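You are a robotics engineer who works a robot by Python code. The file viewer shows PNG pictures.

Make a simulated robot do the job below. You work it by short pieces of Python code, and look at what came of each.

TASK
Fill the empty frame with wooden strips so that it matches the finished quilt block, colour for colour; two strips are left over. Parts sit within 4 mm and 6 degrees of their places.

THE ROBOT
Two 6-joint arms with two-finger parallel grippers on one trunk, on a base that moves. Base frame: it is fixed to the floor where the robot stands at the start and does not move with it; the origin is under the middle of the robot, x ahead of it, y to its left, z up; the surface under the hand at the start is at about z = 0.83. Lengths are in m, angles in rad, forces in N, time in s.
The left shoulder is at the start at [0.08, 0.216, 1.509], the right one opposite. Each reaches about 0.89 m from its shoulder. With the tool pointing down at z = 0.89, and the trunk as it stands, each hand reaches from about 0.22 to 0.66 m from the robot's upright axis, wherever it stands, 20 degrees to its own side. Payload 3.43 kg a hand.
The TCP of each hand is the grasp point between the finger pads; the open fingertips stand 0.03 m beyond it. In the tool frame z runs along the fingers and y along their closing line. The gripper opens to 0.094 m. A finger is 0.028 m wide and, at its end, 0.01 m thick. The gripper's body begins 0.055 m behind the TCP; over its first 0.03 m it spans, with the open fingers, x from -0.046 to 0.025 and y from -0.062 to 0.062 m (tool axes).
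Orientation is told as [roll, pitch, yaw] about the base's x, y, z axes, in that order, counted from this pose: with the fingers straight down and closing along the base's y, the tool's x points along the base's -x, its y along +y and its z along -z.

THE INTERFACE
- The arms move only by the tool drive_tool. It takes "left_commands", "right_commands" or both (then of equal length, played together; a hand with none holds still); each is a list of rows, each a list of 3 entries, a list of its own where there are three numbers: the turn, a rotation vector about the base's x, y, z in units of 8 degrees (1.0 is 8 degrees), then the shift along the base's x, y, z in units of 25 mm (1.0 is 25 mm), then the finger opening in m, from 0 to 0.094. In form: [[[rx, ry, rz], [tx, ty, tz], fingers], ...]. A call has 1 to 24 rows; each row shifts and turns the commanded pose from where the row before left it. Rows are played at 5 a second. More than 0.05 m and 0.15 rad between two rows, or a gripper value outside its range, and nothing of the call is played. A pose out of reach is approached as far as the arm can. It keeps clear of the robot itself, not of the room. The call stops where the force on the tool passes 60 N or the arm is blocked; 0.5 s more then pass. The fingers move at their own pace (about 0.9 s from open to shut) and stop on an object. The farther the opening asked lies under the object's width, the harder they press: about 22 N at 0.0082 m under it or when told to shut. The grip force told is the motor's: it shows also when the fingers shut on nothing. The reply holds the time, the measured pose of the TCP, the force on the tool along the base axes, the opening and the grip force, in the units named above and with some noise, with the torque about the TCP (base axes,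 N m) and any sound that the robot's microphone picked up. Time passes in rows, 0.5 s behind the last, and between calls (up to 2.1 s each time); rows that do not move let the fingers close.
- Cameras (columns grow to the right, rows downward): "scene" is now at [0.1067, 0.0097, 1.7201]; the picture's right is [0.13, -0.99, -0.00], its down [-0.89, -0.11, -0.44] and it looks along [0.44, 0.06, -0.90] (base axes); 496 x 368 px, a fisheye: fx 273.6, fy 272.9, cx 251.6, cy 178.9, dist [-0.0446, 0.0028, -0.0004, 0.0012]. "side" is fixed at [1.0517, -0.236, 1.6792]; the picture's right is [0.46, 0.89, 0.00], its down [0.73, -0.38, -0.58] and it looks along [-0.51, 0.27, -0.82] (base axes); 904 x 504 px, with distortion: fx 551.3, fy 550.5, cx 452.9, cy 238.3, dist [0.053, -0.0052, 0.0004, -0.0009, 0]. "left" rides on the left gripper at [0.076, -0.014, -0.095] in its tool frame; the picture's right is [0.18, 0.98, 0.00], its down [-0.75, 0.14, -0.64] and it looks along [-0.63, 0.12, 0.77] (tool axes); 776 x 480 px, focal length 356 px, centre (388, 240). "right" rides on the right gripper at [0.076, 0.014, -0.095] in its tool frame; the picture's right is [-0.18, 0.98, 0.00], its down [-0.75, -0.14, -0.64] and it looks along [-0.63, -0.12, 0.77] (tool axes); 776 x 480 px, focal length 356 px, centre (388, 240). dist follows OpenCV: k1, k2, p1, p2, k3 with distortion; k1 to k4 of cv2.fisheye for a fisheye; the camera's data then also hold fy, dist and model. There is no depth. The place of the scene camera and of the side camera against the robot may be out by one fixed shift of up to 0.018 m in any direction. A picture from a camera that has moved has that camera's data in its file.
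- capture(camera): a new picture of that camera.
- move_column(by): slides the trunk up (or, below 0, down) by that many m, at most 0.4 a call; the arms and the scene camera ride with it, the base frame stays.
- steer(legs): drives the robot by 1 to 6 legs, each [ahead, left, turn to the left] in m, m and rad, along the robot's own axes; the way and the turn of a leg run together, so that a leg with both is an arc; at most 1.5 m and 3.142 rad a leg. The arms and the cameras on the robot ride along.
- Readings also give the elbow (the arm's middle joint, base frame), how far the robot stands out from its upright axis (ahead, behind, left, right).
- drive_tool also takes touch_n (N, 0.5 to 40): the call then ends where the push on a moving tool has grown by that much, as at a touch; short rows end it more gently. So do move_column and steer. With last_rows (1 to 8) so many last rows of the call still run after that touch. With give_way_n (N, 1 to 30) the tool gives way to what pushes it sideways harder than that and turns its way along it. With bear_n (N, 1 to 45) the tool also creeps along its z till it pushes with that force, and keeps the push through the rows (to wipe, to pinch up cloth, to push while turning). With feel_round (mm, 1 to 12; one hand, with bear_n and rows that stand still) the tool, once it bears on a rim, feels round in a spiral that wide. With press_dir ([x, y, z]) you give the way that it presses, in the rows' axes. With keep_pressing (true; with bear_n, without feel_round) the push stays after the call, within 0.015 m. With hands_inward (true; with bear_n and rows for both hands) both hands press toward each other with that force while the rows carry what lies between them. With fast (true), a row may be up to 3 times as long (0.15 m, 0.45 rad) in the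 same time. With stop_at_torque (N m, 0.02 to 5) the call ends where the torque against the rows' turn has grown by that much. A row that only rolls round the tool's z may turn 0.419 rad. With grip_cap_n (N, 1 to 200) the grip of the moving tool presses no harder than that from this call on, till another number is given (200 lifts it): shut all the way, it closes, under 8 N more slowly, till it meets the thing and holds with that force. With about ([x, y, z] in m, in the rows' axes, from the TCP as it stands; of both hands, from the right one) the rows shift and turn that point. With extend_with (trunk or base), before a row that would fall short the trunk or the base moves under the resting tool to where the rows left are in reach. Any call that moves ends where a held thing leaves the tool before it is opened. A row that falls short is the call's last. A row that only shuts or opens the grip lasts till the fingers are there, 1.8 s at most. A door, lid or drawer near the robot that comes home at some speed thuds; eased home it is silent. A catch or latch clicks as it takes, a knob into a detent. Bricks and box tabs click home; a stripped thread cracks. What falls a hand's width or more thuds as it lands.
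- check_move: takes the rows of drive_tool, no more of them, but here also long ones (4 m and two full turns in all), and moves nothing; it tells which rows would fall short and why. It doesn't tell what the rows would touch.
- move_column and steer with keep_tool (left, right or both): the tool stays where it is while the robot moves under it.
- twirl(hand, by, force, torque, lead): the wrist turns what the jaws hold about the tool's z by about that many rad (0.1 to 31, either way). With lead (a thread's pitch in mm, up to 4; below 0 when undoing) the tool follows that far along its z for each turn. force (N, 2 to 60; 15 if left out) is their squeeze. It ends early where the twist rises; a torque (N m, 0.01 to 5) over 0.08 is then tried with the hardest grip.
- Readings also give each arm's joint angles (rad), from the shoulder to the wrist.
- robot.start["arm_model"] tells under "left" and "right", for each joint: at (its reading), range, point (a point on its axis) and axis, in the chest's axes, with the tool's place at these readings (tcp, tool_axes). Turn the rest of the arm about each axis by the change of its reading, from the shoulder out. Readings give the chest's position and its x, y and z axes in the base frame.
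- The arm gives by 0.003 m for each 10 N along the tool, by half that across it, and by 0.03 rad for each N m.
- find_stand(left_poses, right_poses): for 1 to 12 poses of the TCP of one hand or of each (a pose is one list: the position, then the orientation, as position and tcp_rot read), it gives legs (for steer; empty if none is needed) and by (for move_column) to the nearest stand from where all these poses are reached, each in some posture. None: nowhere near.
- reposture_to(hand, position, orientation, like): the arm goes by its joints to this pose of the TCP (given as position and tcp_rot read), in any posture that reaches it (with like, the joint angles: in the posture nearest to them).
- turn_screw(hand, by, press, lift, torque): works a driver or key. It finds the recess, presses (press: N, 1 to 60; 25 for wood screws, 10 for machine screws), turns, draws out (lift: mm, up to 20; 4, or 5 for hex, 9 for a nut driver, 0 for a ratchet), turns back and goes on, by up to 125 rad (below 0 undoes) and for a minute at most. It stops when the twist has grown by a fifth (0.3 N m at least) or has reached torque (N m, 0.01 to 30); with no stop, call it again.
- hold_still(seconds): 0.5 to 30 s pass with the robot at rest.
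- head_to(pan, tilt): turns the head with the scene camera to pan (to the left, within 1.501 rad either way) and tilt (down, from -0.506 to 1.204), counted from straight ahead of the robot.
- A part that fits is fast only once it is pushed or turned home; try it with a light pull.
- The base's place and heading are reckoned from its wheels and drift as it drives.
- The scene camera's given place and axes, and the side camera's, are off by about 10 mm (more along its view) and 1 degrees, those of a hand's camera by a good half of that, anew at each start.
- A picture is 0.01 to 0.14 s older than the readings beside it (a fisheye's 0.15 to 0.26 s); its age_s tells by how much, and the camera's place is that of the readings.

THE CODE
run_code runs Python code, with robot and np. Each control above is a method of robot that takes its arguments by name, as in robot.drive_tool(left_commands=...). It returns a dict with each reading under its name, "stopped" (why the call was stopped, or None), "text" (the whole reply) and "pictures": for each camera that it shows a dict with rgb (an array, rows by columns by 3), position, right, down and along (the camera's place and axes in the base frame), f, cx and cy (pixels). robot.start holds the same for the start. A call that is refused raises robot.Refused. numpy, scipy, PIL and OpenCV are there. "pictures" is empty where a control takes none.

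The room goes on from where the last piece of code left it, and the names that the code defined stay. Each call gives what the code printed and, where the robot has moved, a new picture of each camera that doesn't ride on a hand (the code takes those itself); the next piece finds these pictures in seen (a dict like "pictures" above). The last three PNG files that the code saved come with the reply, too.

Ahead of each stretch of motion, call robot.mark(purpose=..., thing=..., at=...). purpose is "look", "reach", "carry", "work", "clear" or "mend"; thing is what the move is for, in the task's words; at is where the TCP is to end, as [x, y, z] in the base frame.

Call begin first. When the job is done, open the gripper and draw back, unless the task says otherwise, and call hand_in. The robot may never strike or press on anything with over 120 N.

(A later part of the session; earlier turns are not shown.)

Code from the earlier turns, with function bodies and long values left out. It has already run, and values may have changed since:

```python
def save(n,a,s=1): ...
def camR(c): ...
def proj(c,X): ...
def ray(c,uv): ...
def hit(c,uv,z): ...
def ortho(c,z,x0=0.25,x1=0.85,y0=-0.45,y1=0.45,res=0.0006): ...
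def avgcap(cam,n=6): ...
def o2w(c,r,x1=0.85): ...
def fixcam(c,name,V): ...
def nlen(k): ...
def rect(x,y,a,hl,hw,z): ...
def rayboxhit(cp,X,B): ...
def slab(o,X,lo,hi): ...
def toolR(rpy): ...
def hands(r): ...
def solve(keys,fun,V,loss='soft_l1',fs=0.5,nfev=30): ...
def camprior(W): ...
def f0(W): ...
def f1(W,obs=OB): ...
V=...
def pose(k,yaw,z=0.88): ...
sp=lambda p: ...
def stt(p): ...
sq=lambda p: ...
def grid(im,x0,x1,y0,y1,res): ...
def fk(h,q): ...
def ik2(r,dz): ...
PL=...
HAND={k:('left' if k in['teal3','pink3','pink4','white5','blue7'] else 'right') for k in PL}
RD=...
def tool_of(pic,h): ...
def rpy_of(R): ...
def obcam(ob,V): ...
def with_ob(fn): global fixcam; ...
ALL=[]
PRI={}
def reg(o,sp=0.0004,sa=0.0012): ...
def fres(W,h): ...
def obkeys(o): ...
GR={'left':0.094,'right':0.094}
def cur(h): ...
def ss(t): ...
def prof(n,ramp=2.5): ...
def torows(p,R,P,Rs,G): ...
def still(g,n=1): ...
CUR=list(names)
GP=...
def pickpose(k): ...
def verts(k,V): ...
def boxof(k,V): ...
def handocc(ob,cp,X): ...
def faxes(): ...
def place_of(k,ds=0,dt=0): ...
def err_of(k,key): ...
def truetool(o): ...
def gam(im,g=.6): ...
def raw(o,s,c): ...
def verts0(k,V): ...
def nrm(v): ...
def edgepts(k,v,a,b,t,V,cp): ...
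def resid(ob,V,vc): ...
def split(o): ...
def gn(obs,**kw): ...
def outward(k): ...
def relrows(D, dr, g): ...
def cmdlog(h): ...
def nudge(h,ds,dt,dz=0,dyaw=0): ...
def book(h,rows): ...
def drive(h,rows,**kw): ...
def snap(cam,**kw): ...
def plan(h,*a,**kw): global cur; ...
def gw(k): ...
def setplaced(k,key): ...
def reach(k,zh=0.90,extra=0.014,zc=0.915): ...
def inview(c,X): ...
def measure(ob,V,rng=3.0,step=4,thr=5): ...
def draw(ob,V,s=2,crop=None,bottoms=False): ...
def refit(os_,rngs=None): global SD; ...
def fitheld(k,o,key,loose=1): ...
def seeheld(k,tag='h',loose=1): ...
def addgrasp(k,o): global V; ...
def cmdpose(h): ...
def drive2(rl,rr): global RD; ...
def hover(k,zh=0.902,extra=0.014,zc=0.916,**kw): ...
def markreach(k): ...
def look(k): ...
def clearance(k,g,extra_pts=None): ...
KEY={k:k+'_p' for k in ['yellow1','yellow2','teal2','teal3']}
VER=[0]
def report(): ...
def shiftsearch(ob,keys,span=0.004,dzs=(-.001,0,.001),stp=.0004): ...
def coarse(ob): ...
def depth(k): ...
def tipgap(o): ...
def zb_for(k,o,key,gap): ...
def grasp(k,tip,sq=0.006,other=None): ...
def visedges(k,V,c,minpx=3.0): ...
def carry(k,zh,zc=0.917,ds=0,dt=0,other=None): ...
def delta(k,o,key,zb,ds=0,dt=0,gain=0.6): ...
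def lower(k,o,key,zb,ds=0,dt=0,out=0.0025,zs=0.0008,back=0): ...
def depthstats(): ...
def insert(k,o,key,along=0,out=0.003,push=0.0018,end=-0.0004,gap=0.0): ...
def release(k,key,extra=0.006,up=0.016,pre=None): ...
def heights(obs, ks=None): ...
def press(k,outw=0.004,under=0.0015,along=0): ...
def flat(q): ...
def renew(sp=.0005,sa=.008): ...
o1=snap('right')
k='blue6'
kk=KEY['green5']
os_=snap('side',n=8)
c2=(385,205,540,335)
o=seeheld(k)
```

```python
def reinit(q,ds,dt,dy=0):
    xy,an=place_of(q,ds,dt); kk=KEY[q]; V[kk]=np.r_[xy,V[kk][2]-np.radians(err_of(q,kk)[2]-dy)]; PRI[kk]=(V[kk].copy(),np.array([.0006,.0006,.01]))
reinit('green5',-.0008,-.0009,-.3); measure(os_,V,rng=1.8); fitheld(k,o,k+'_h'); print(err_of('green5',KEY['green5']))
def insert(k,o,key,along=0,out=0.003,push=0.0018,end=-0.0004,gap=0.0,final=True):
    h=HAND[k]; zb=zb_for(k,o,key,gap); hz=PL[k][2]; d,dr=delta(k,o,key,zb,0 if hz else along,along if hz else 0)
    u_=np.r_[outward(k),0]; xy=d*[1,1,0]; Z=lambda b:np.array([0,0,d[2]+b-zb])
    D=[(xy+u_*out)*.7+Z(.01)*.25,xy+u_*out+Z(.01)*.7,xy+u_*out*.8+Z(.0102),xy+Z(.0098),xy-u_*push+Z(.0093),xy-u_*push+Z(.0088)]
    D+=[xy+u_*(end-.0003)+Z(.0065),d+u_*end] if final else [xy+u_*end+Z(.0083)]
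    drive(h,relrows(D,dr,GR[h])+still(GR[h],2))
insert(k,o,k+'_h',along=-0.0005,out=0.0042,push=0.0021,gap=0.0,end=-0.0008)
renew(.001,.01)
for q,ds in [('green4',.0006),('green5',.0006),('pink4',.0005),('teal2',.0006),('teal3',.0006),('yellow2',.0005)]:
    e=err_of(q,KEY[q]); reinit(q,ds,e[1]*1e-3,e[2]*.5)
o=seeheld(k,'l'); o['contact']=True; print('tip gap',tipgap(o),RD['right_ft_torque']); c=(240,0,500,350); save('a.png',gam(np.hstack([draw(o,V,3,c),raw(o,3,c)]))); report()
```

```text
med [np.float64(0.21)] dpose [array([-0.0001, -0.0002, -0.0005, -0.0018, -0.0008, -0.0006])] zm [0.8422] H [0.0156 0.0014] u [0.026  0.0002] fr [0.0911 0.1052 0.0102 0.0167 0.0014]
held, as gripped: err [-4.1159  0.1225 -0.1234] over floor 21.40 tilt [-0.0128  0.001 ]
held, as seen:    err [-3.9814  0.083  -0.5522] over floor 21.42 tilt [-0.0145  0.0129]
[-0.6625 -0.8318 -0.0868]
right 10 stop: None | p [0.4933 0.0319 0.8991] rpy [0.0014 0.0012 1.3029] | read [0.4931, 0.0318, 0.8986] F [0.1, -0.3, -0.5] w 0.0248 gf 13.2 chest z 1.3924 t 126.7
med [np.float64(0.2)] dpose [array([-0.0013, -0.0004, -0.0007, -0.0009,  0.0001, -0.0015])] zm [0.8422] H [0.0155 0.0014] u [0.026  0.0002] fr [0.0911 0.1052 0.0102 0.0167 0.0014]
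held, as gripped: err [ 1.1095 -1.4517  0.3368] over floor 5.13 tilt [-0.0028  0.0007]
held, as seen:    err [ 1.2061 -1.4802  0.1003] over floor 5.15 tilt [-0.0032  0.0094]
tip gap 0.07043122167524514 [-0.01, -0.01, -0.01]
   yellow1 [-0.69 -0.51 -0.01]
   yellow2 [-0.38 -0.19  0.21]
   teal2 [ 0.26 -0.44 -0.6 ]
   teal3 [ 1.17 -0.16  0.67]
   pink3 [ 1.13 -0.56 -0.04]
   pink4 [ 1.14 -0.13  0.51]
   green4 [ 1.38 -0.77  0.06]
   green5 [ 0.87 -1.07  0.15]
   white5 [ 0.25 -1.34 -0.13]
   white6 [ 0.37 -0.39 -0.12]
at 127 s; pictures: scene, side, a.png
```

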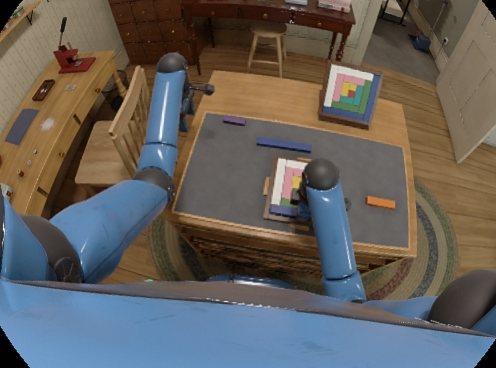

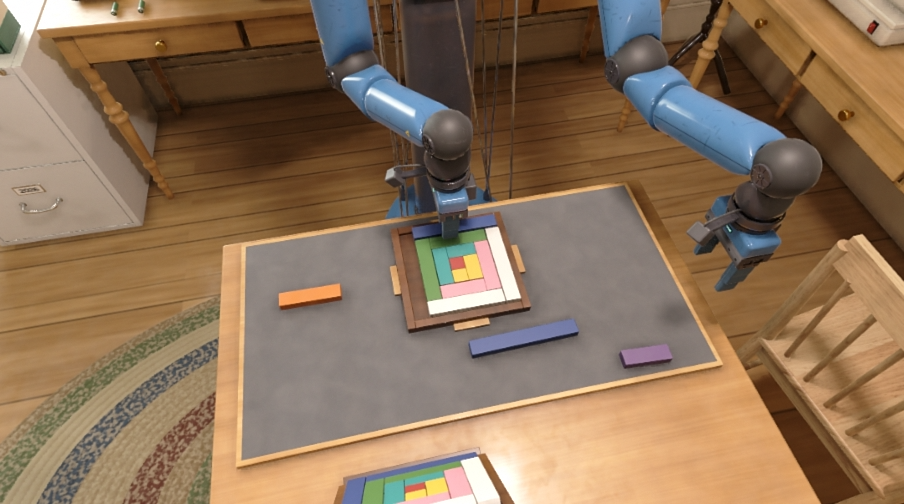

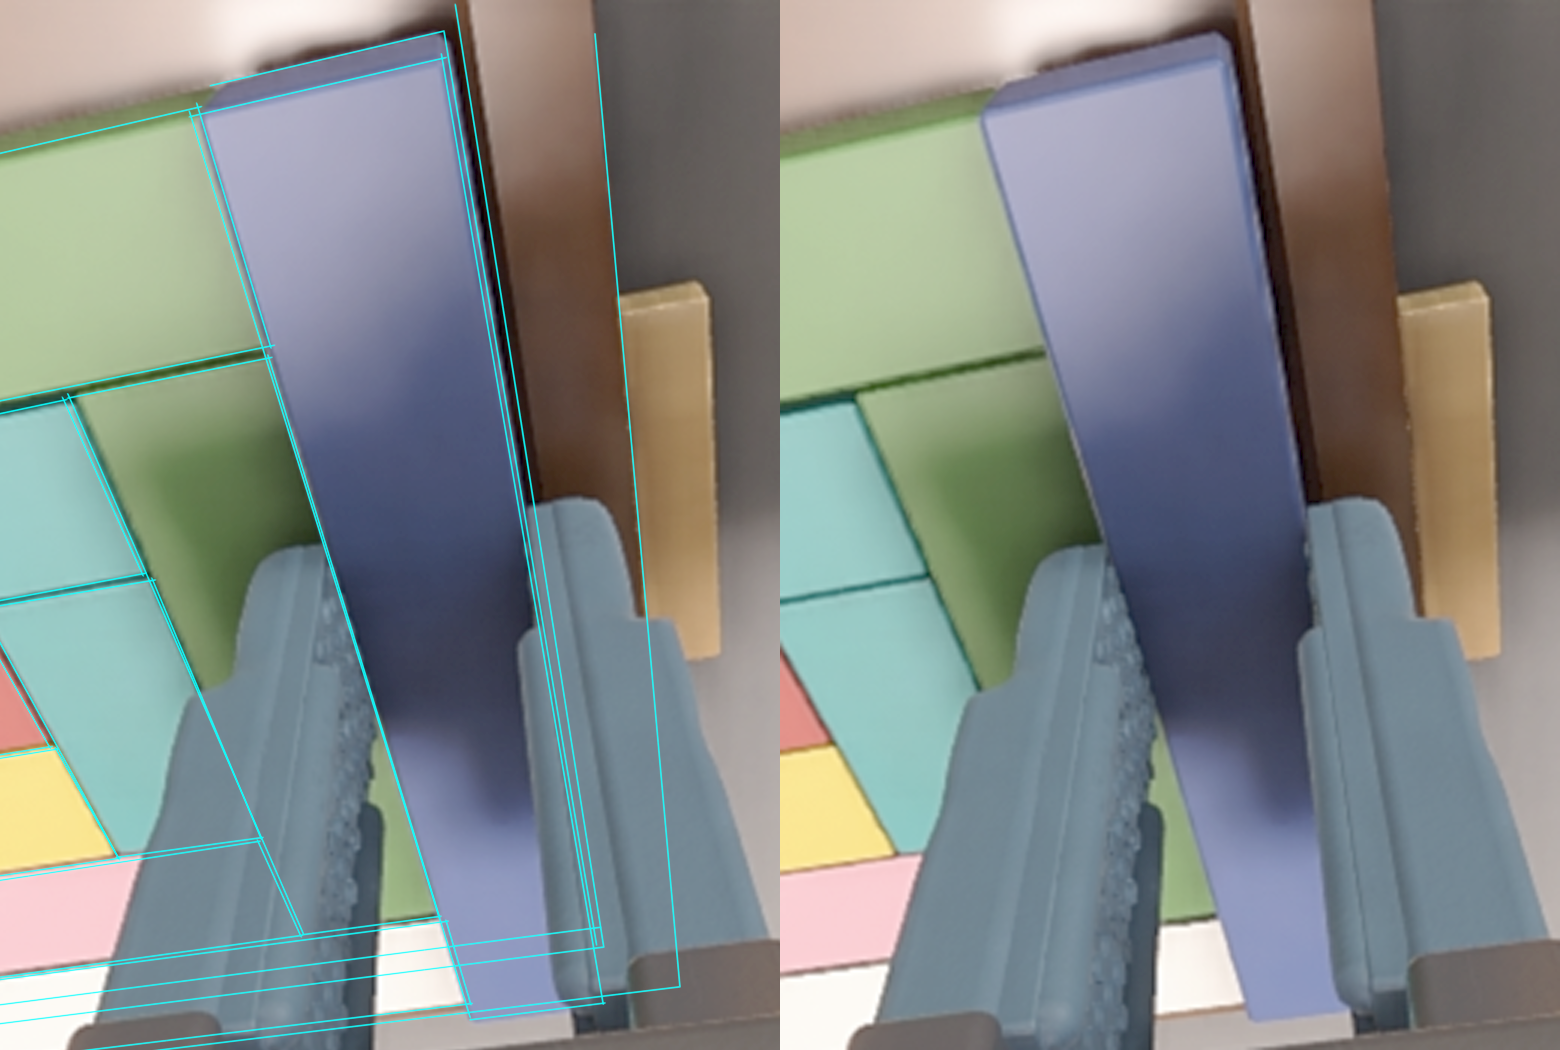

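```python
a_,n_,l_=faxes(); nudge('right',-0.0002,0.0008,-0.0002)
o1=release(k,k+'_l'); os_=snap('side',n=8); measure(os_,V,rng=1.8); heights([o1,os_],['blue6']); save('a.png',draw(o1,V,2)); save('b.png',gam(o1['pic']['rgb'],.8),2); save('c.png',np.hstack([draw(os_,V,5,c2),raw(os_,5,c2)]))
```

```text
right 3 stop: None | p [0.4915 0.0324 0.8997] rpy [0.0021 0.0012 1.3025] | read [0.4912, 0.031, 0.8985] F [-0.2, -0.2, 0.0] w 0.0248 gf 13.1 chest z 1.3924 t 127.4
right 4 stop: None | p [0.4916 0.0327 0.9146] rpy [0.0016 0.0021 1.3013] | read [0.4927, 0.033, 0.9159] F [0.7, 0.5, -0.2] w 0.0305 gf 0.2 chest z 1.3924 t 129.3
med [np.float64(0.17)] dpose [array([-0.0003,  0.0002,  0.0006,  0.0009, -0.0005, -0.0001])] zm [0.8422] H [0.0155 0.0014] u [0.026  0.0002] fr [0.0911 0.1052 0.0102 0.0167 0.0014]
   yellow1 [-0.71 -0.45 -0.08]
   yellow2 [-0.43 -0.09  0.36]
   teal2 [ 0.08 -0.75 -0.58]
   teal3 [ 1.29 -0.19  0.51]
   pink3 [ 1.17 -0.59 -0.18]
   pink4 [ 1.29 -0.02  0.62]
   green4 [ 1.33 -2.04  0.06]
   green5 [ 0.87 -1.08  0.09]
   white5 [ 0.16 -1.23 -0.21]
   white6 [ 0.58 -0.39 -0.02]
   blue6 [ 1.2  -1.36 -0.07]
   blue6 err [ 1.42 -1.95  0.02] dz 0.79 +- 0.54 tilt deg [0.9 0.2]
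at 129 s; pictures: scene, side, a.png, b.png, c.png
```

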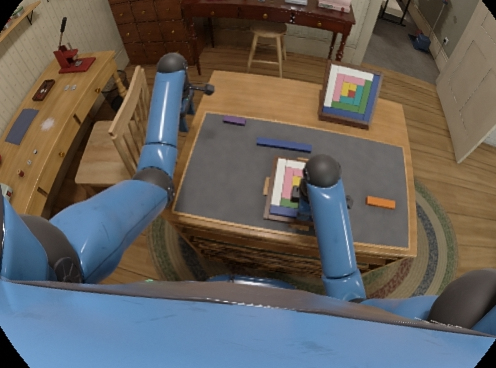

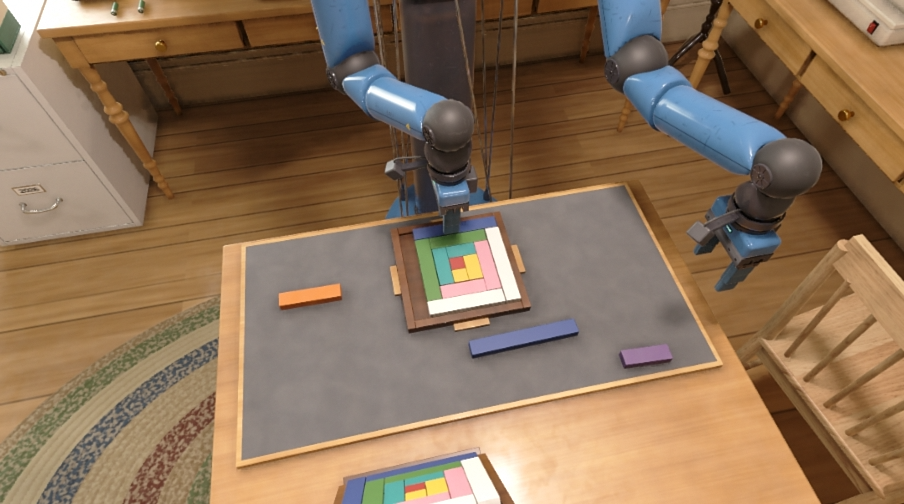

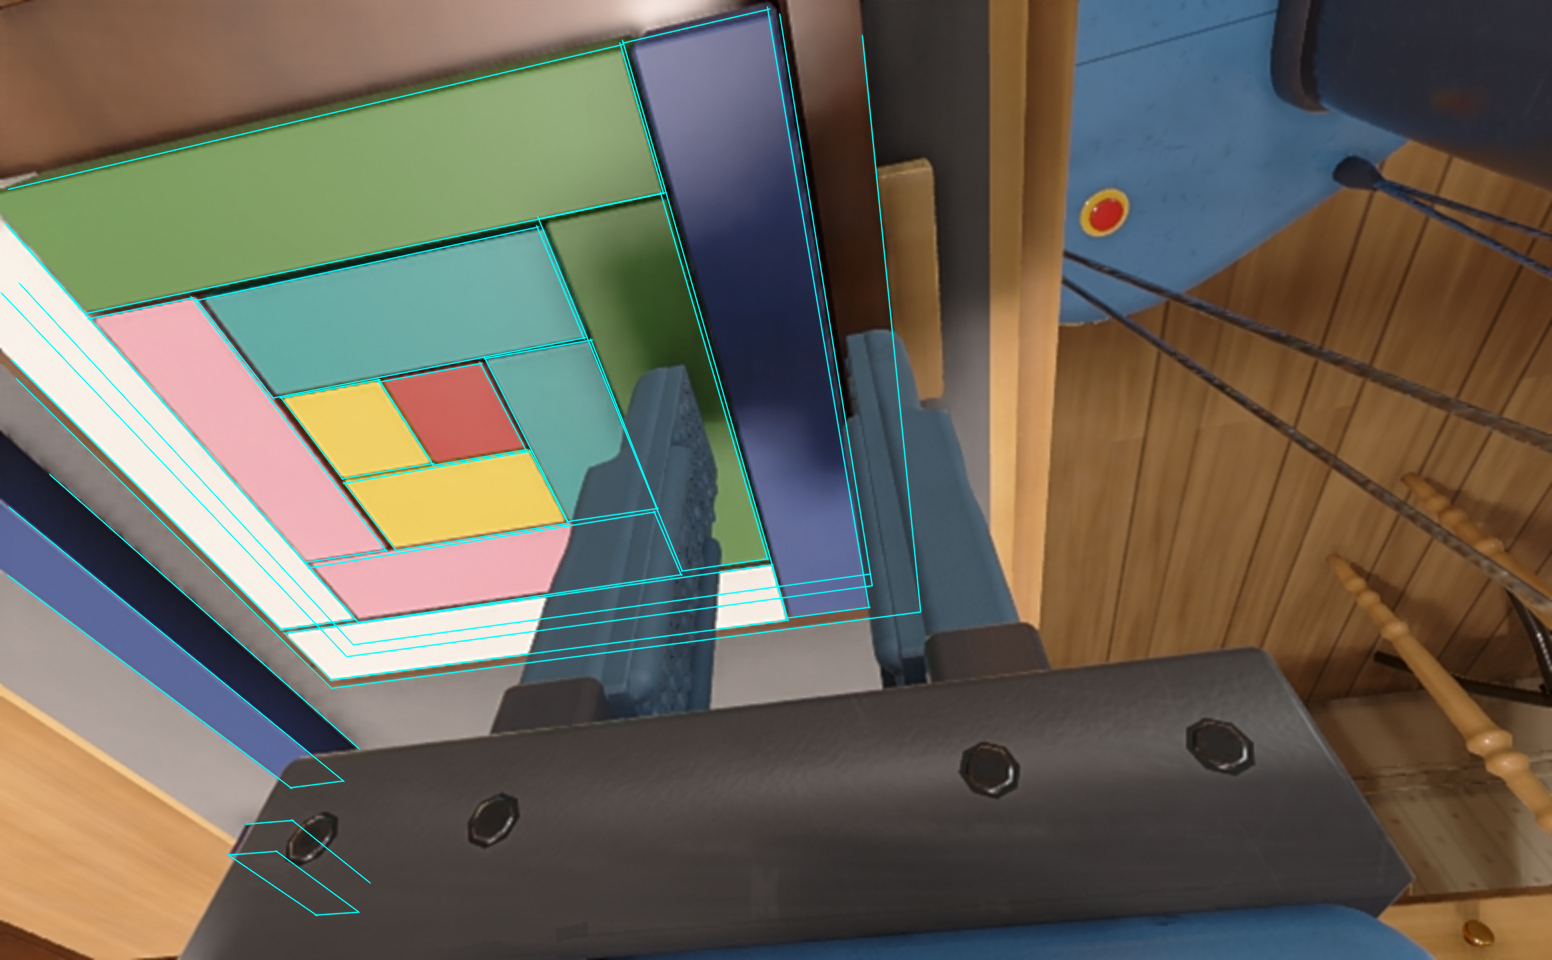

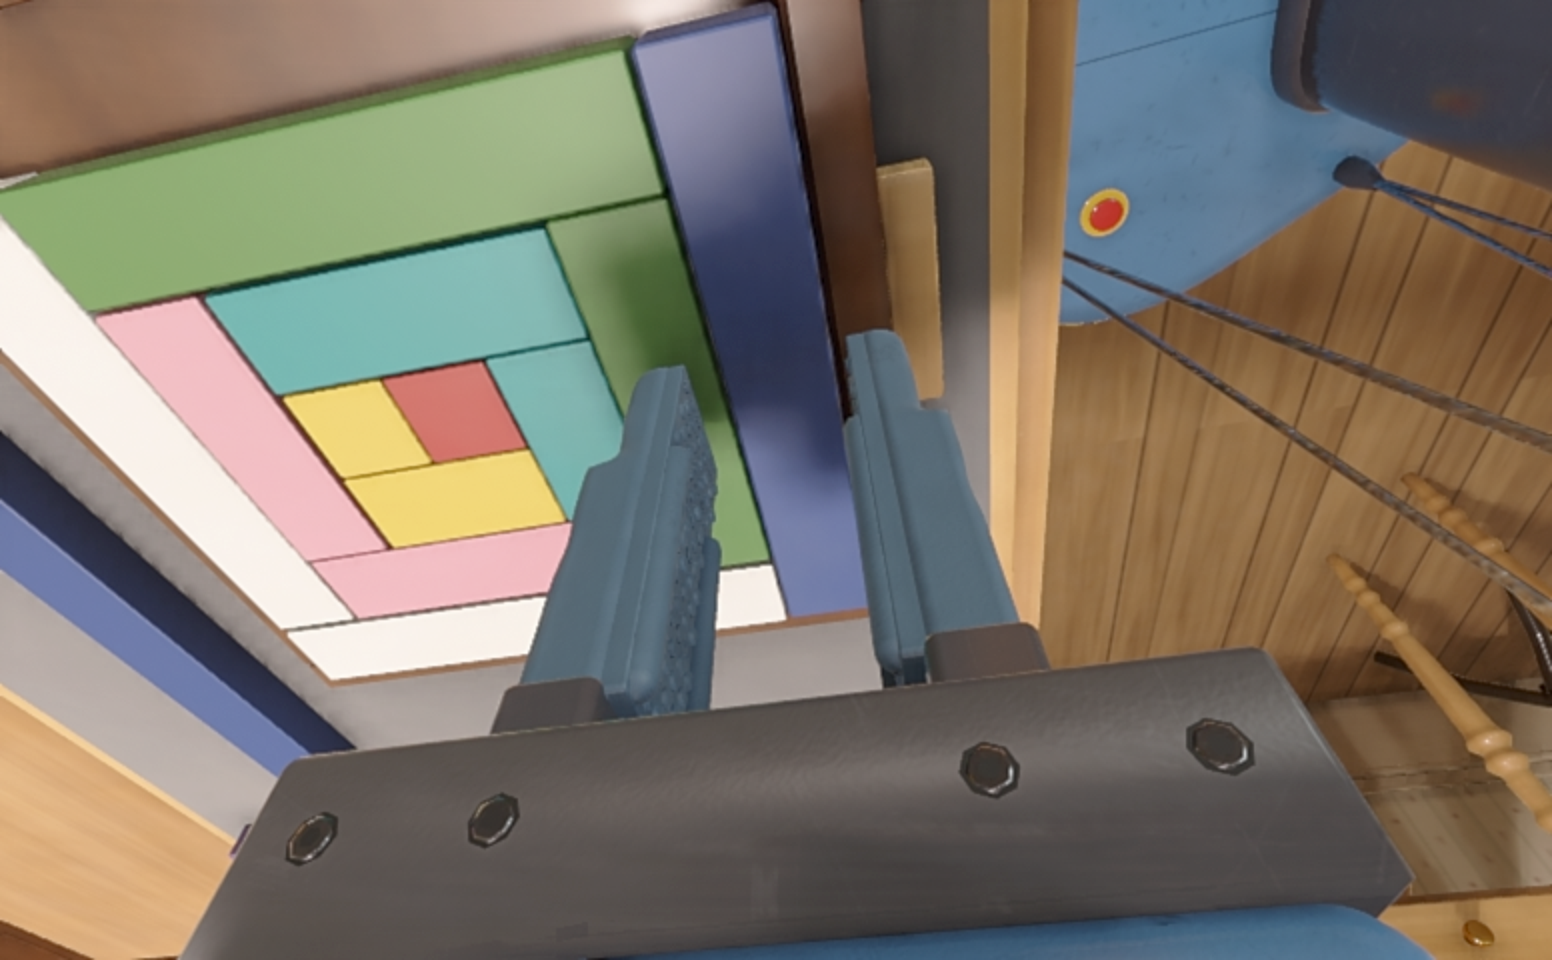

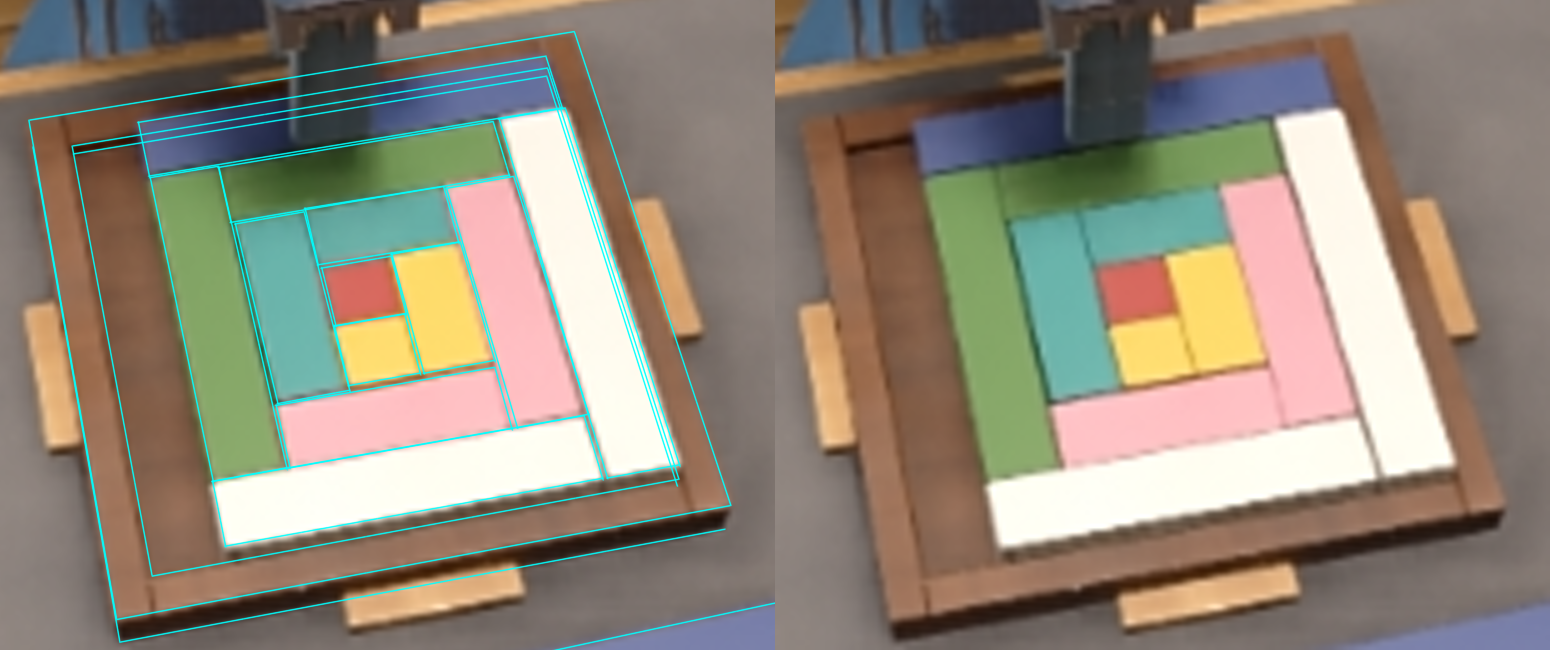

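```python
GP['blue7']=GP['blue7'][:3]+(-.021,)
k='blue7'; markreach(k); drive('right',hover(k,zh=0.903,zc=0.918)); o=look(k); save('b.png',draw(o,V,2))
os_=snap('side',n=8); reinit('green4',.0009,-.0005); reinit('blue6',.0002,-.0008); measure(o1,V,rng=2); measure(os_,V,rng=1.8); SD=gn(ALL); report(); heights([o1,os_],['blue6']); save('c.png',np.hstack([draw(os_,V,5,c2),raw(os_,5,c2)]))
```

```text
right 9 stop: None | p [0.734  0.0232 0.9025] rpy [-0.0019 -0.0014  1.3316] | read [0.7322, 0.0227, 0.9026] F [0.4, -0.4, 0.7] w 0.0387 gf 0.1 chest z 1.3924 t 131.4
med [np.float64(0.12)] dpose [array([-0.0023, -0.0001,  0.0003, -0.0001,  0.0013, -0.0006])] zm [0.8423] H [0.0155 0.0013] u [0.026  0.0002] fr [0.0911 0.1052 0.0102 0.0167 0.0014]
pick shift [ 0. -0.] 0.00013576374492907384 tool [-0.0006 -0.0014  0.9028] [-0.0006 -0.001   0.0037]
   yellow1 [-0.53 -0.67 -0.22]
   yellow2 [-0.25  0.02  0.22]
   teal2 [ 0.28 -0.43 -0.67]
   teal3 [ 1.5  -0.11  0.74]
   pink3 [1.18 0.04 0.2 ]
   pink4 [1.48 0.86 0.08]
   green4 [ 1.43 -0.59  0.17]
   green5 [ 1.1  -0.92  0.24]
   white5 [ 0.52 -1.12 -0.1 ]
   white6 [ 0.6  -0.11  0.08]
   blue6 [ 0.14 -1.3  -0.14]
   blue6 err [ 0.84 -2.02 -0.81] dz 0.02 +- 0.93 tilt deg [ 0.2 -0.4]
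at 131 s; pictures: scene, side, b.png, c.png
```

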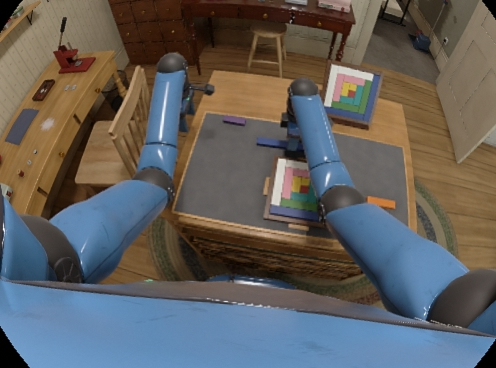

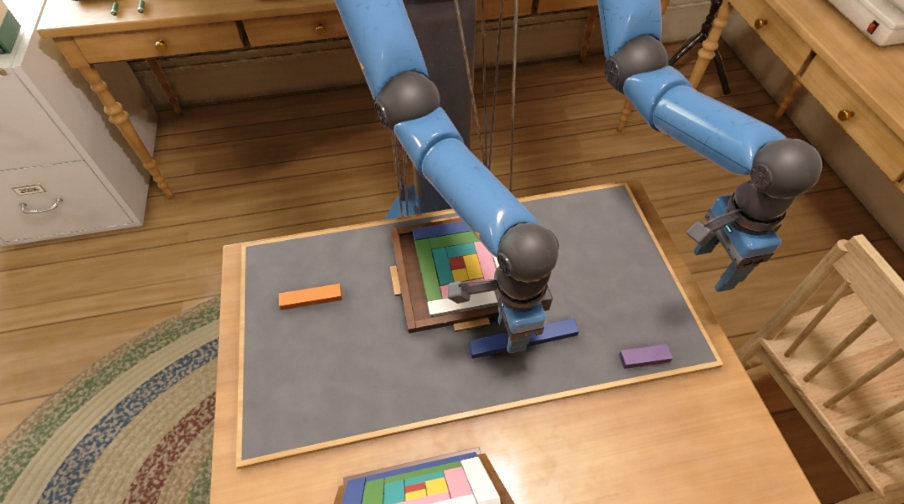

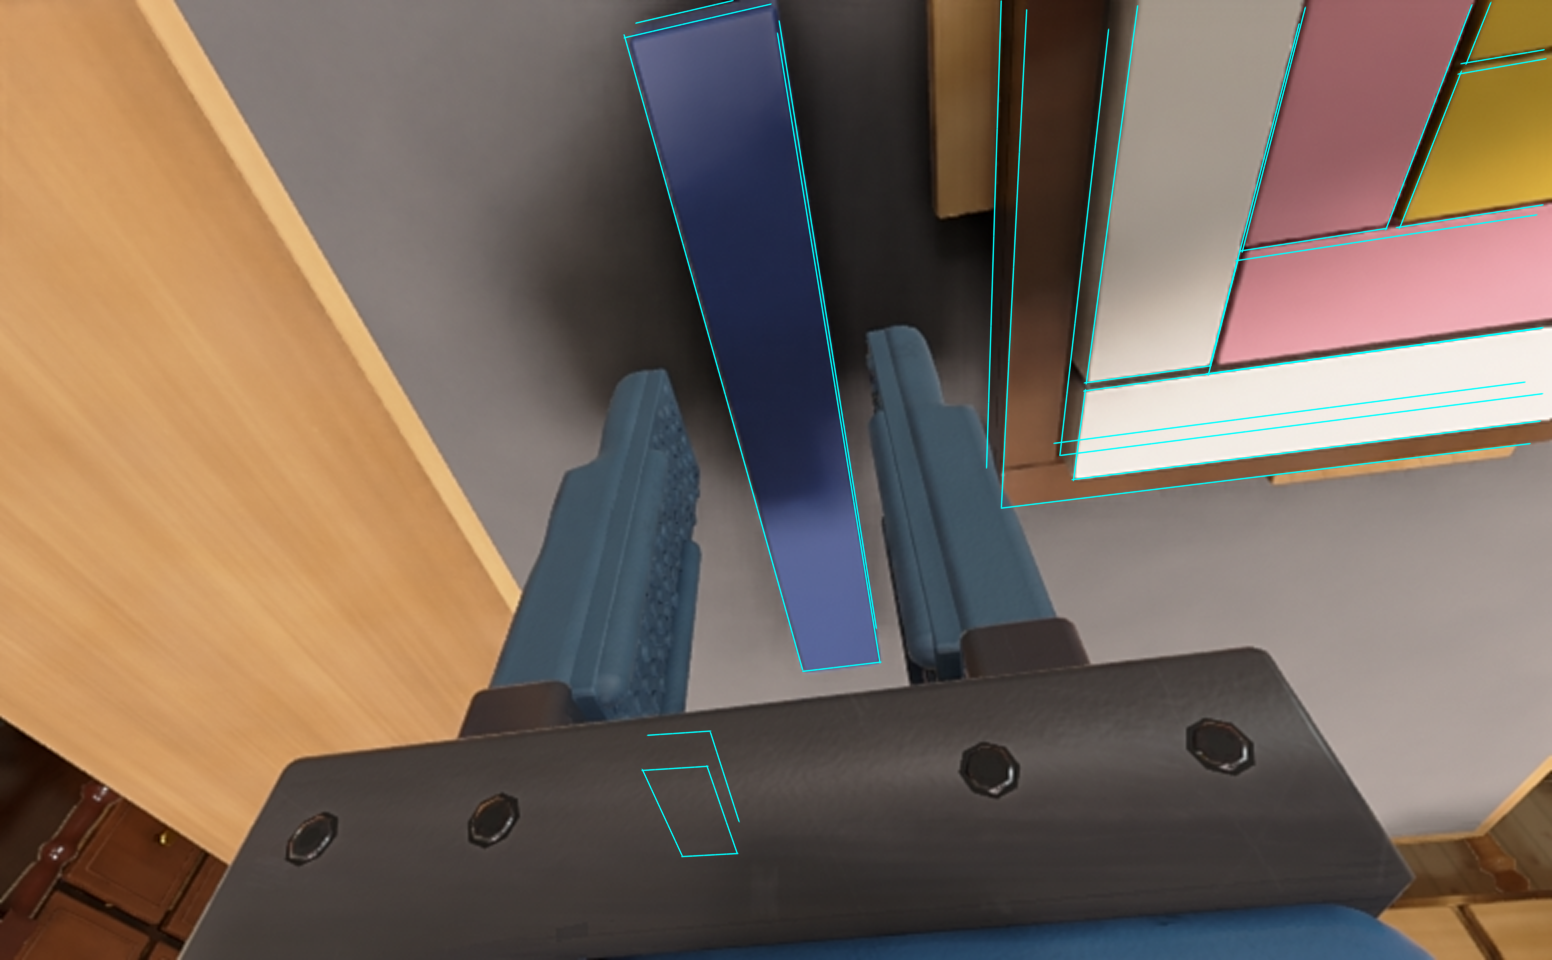

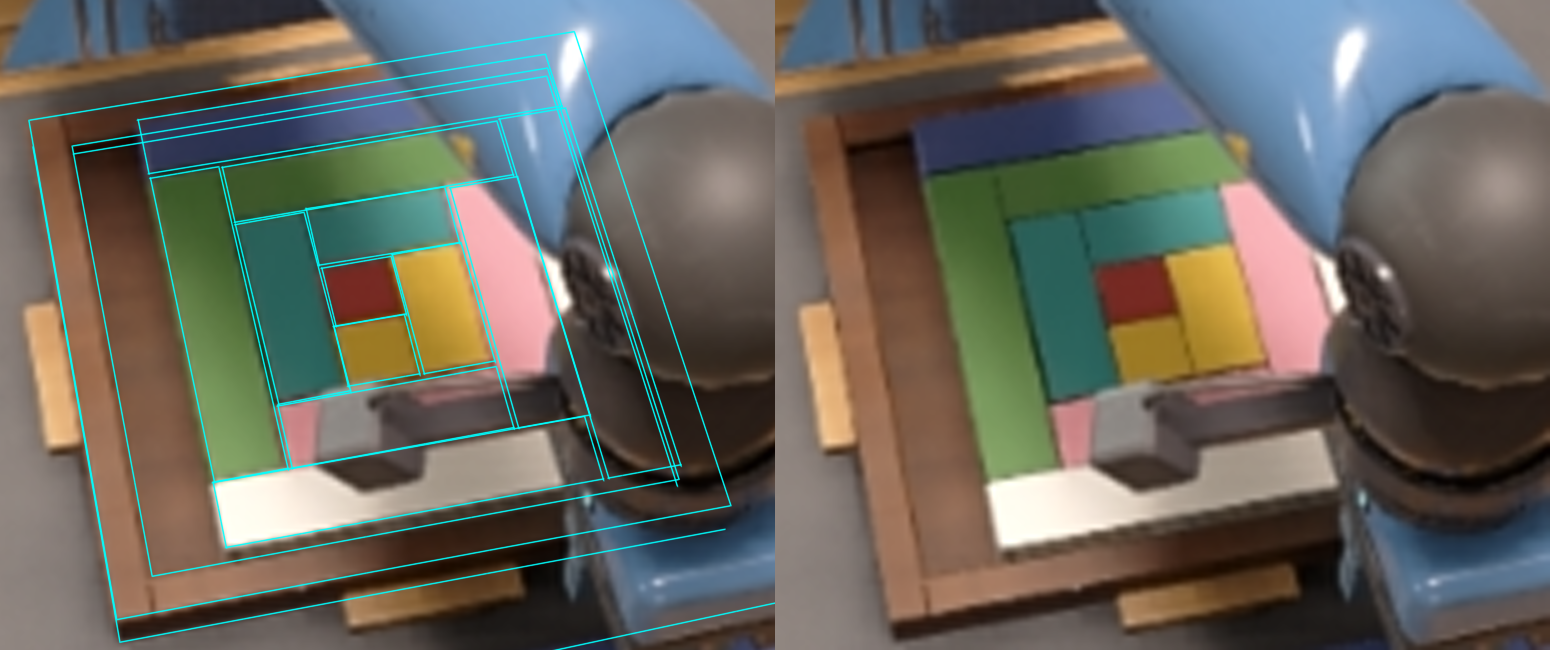

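```python
os_['M']=[]; os_['objs']=[]; reinit('pink4',.0012,-.0004,.1); measure(o,V,rng=2); measure(o1,V,rng=2)
og=grasp(k,0.0107,sq=0.009); carry(k,0.918,zc=0.925,dt=-0.004); o=seeheld(k); save('b.png',draw(o,V,2)); report()
os_=snap('side',n=8); os_['objs'].append(k+'_h'); os_['M']=[]; c3=(385,255,465,345); save('c.png',np.hstack([draw(os_,V,9,c3),raw(os_,9,c3)]))
```

```text
right 5 stop: None | p [0.7329 0.0251 0.8838] rpy [-0.0016  0.      1.3311] | read [0.7335, 0.0258, 0.8841] F [0.9, 0.2, -0.3] w 0.0249 gf 19.3 chest z 1.3924 t 133.0
med [np.float64(0.13)] dpose [array([-0.0004,  0.0007, -0.0006, -0.0012, -0.0004, -0.0009])] zm [0.8423] H [0.0155 0.0013] u [0.026  0.0002] fr [0.0911 0.1052 0.0102 0.0167 0.0014]
in hand (array([-0.0198,  0.0003,  0.0331]), np.float64(-0.00536119325235096)) depth 0.004887695159189073 moved [-0.0002  0.0001 -0.0026] tool err [ 0.0004  0.0012 -0.0001] [-0.0022  0.0011  0.0027]
right 16 stop: None | p [ 0.5243 -0.0638  0.9194] rpy [ 0.0038  0.0009 -0.2721] | read [0.5243, -0.0619, 0.9183] F [0.8, -0.7, -0.8] w 0.0249 gf 19.8 chest z 1.3924 t 136.7
med [np.float64(0.19)] dpose [array([ 0.0004,  0.0002, -0.0007,  0.0007,  0.0003,  0.0005])] zm [0.8423] H [0.0155 0.0013] u [0.026  0.0002] fr [0.0911 0.1052 0.0102 0.0167 0.0014]
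held, as gripped: err [-0.1663 -4.7354 -0.4213] over floor 25.12 tilt [0.0068 0.0008]
held, as seen:    err [-0.1664 -4.6506  0.0188] over floor 25.12 tilt [0.0068 0.0026]
   yellow1 [-0.58 -0.69 -0.42]
   yellow2 [-0.27 -0.25  0.69]
   teal2 [ 0.36  0.13 -0.92]
   teal3 [ 1.42 -0.21  0.62]
   pink3 [ 1.15 -0.08  0.33]
   pink4 [ 1.39 -0.97  0.07]
   green4 [ 1.23 -0.87  0.28]
   green5 [ 1.07 -0.97  0.25]
   white5 [ 0.52 -1.09 -0.04]
   white6 [ 0.57 -0.04  0.07]
   blue6 [ 0.13 -1.4  -0.12]
at 137 s; pictures: scene, side, b.png, c.png
```

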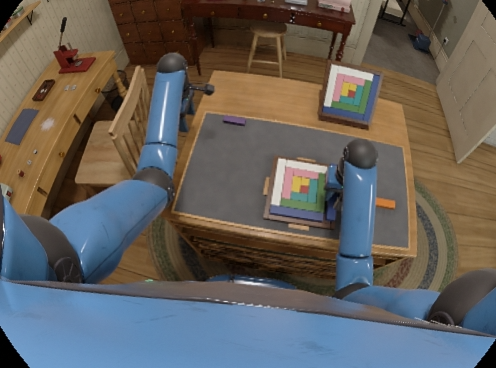

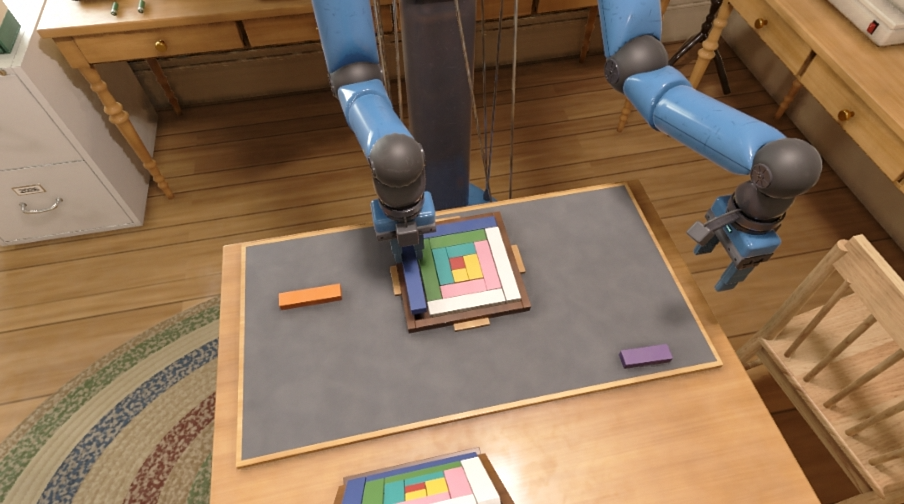

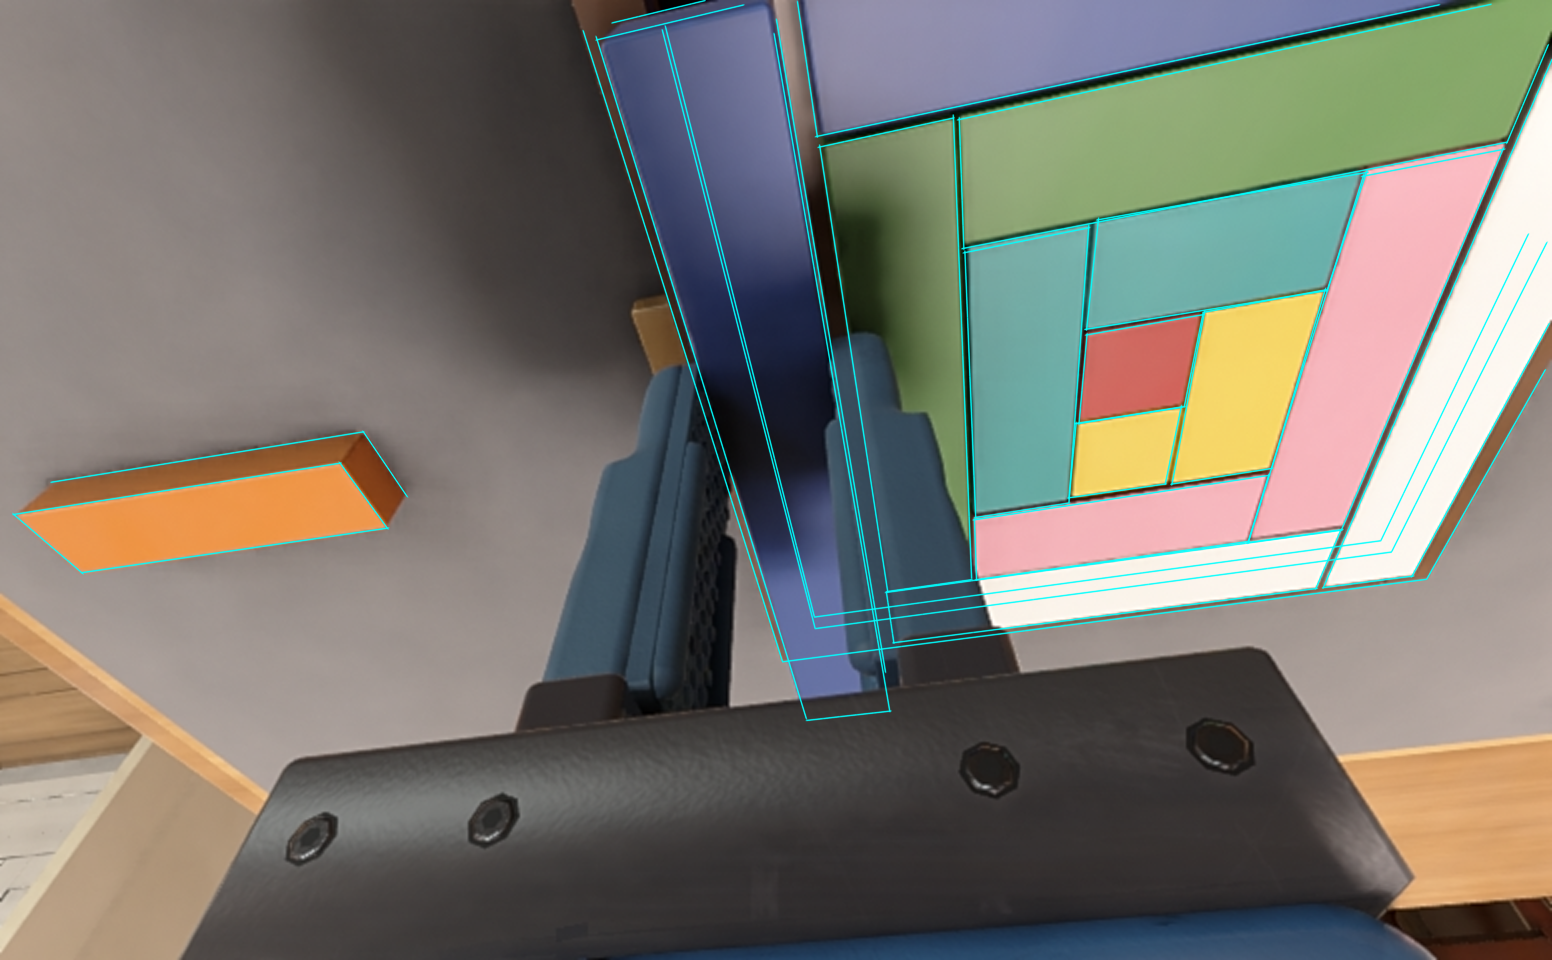

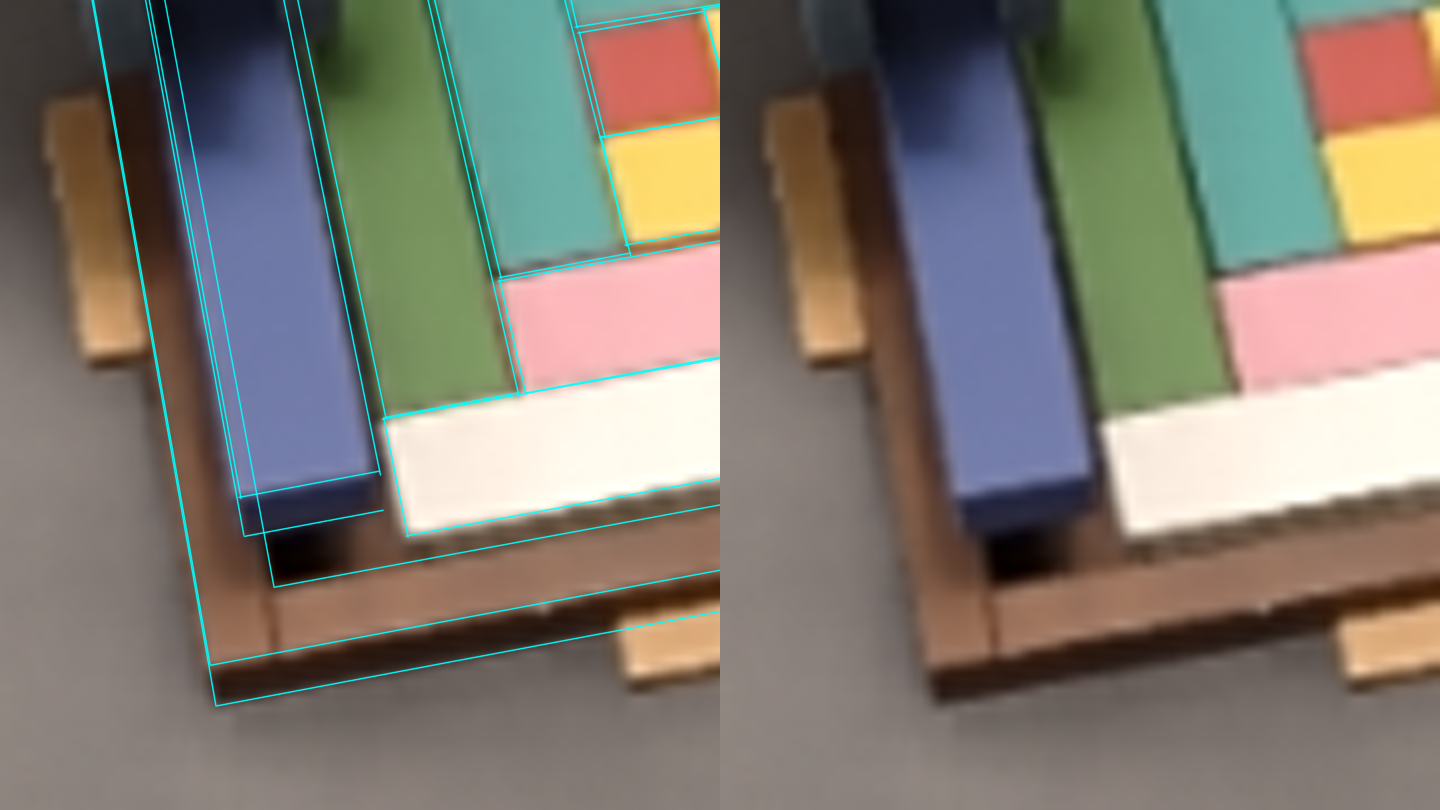

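```python
os_['objs']=[]; V[k+'_h'][2]-=np.radians(0.25)
insert(k,o,k+'_h',along=0.0,out=0.0042,push=0.002,gap=0.0,end=-0.0006,final=False)
renew(.001,.01)
for q in ['green5','blue6','white5','green4','teal3']:
    e=err_of(q,KEY[q]); reinit(q,e[0]*1e-3,.0004,0)
o=seeheld(k,'l'); o['contact']=True; print('tip gap',tipgap(o),RD['right_ft_torque']); c=(260,0,460,120); save('a.png',gam(np.vstack([draw(o,V,5,c),raw(o,5,c)]))); report()
os_=snap('side',n=8); os_['objs'].append(k+'_l'); os_['M']=[]; save('c.png',np.hstack([draw(os_,V,9,c3),raw(os_,9,c3)])); os_['objs']=[]; save('b.png',draw(o,V,2))
```

```text
right 9 stop: None | p [ 0.5263 -0.058   0.9014] rpy [ 0.0008  0.0009 -0.2697] | read [0.5278, -0.0591, 0.9028] F [0.8, -0.3, -1.6] w 0.0249 gf 19.5 chest z 1.3923 t 138.5
med [np.float64(0.19)] dpose [array([ 0.    , -0.0007, -0.0004, -0.0003, -0.0011,  0.0018])] zm [0.8423] H [0.0155 0.0013] u [0.026  0.0002] fr [0.0911 0.1052 0.0102 0.0167 0.0014]
held, as gripped: err [ 0.3266  0.3834 -0.2073] over floor 7.58 tilt [ 0.0032 -0.0008]
held, as seen:    err [0.3266 0.3827 0.1878] over floor 7.58 tilt [0.0032 0.0008]
tip gap 2.8871205828696676 [-0.01, 0.03, 0.0]
   yellow1 [-0.54 -0.58 -0.3 ]
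   yellow2 [-0.07 -0.89  0.4 ]
   teal2 [ 0.42  0.11 -0.97]
   teal3 [ 1.07  0.03 -0.92]
   pink3 [ 0.54 -0.29  0.33]
   pink4 [ 1.39 -0.95  0.31]
   green4 [1.27 0.34 0.09]
   green5 [ 1.09  0.97 -0.13]
   white5 [ 0.52  0.4  -0.  ]
   white6 [ 0.57 -0.21  0.2 ]
   blue6 [ 0.32  0.4  -0.08]
at 139 s; pictures: scene, side, a.png, c.png, b.png
```

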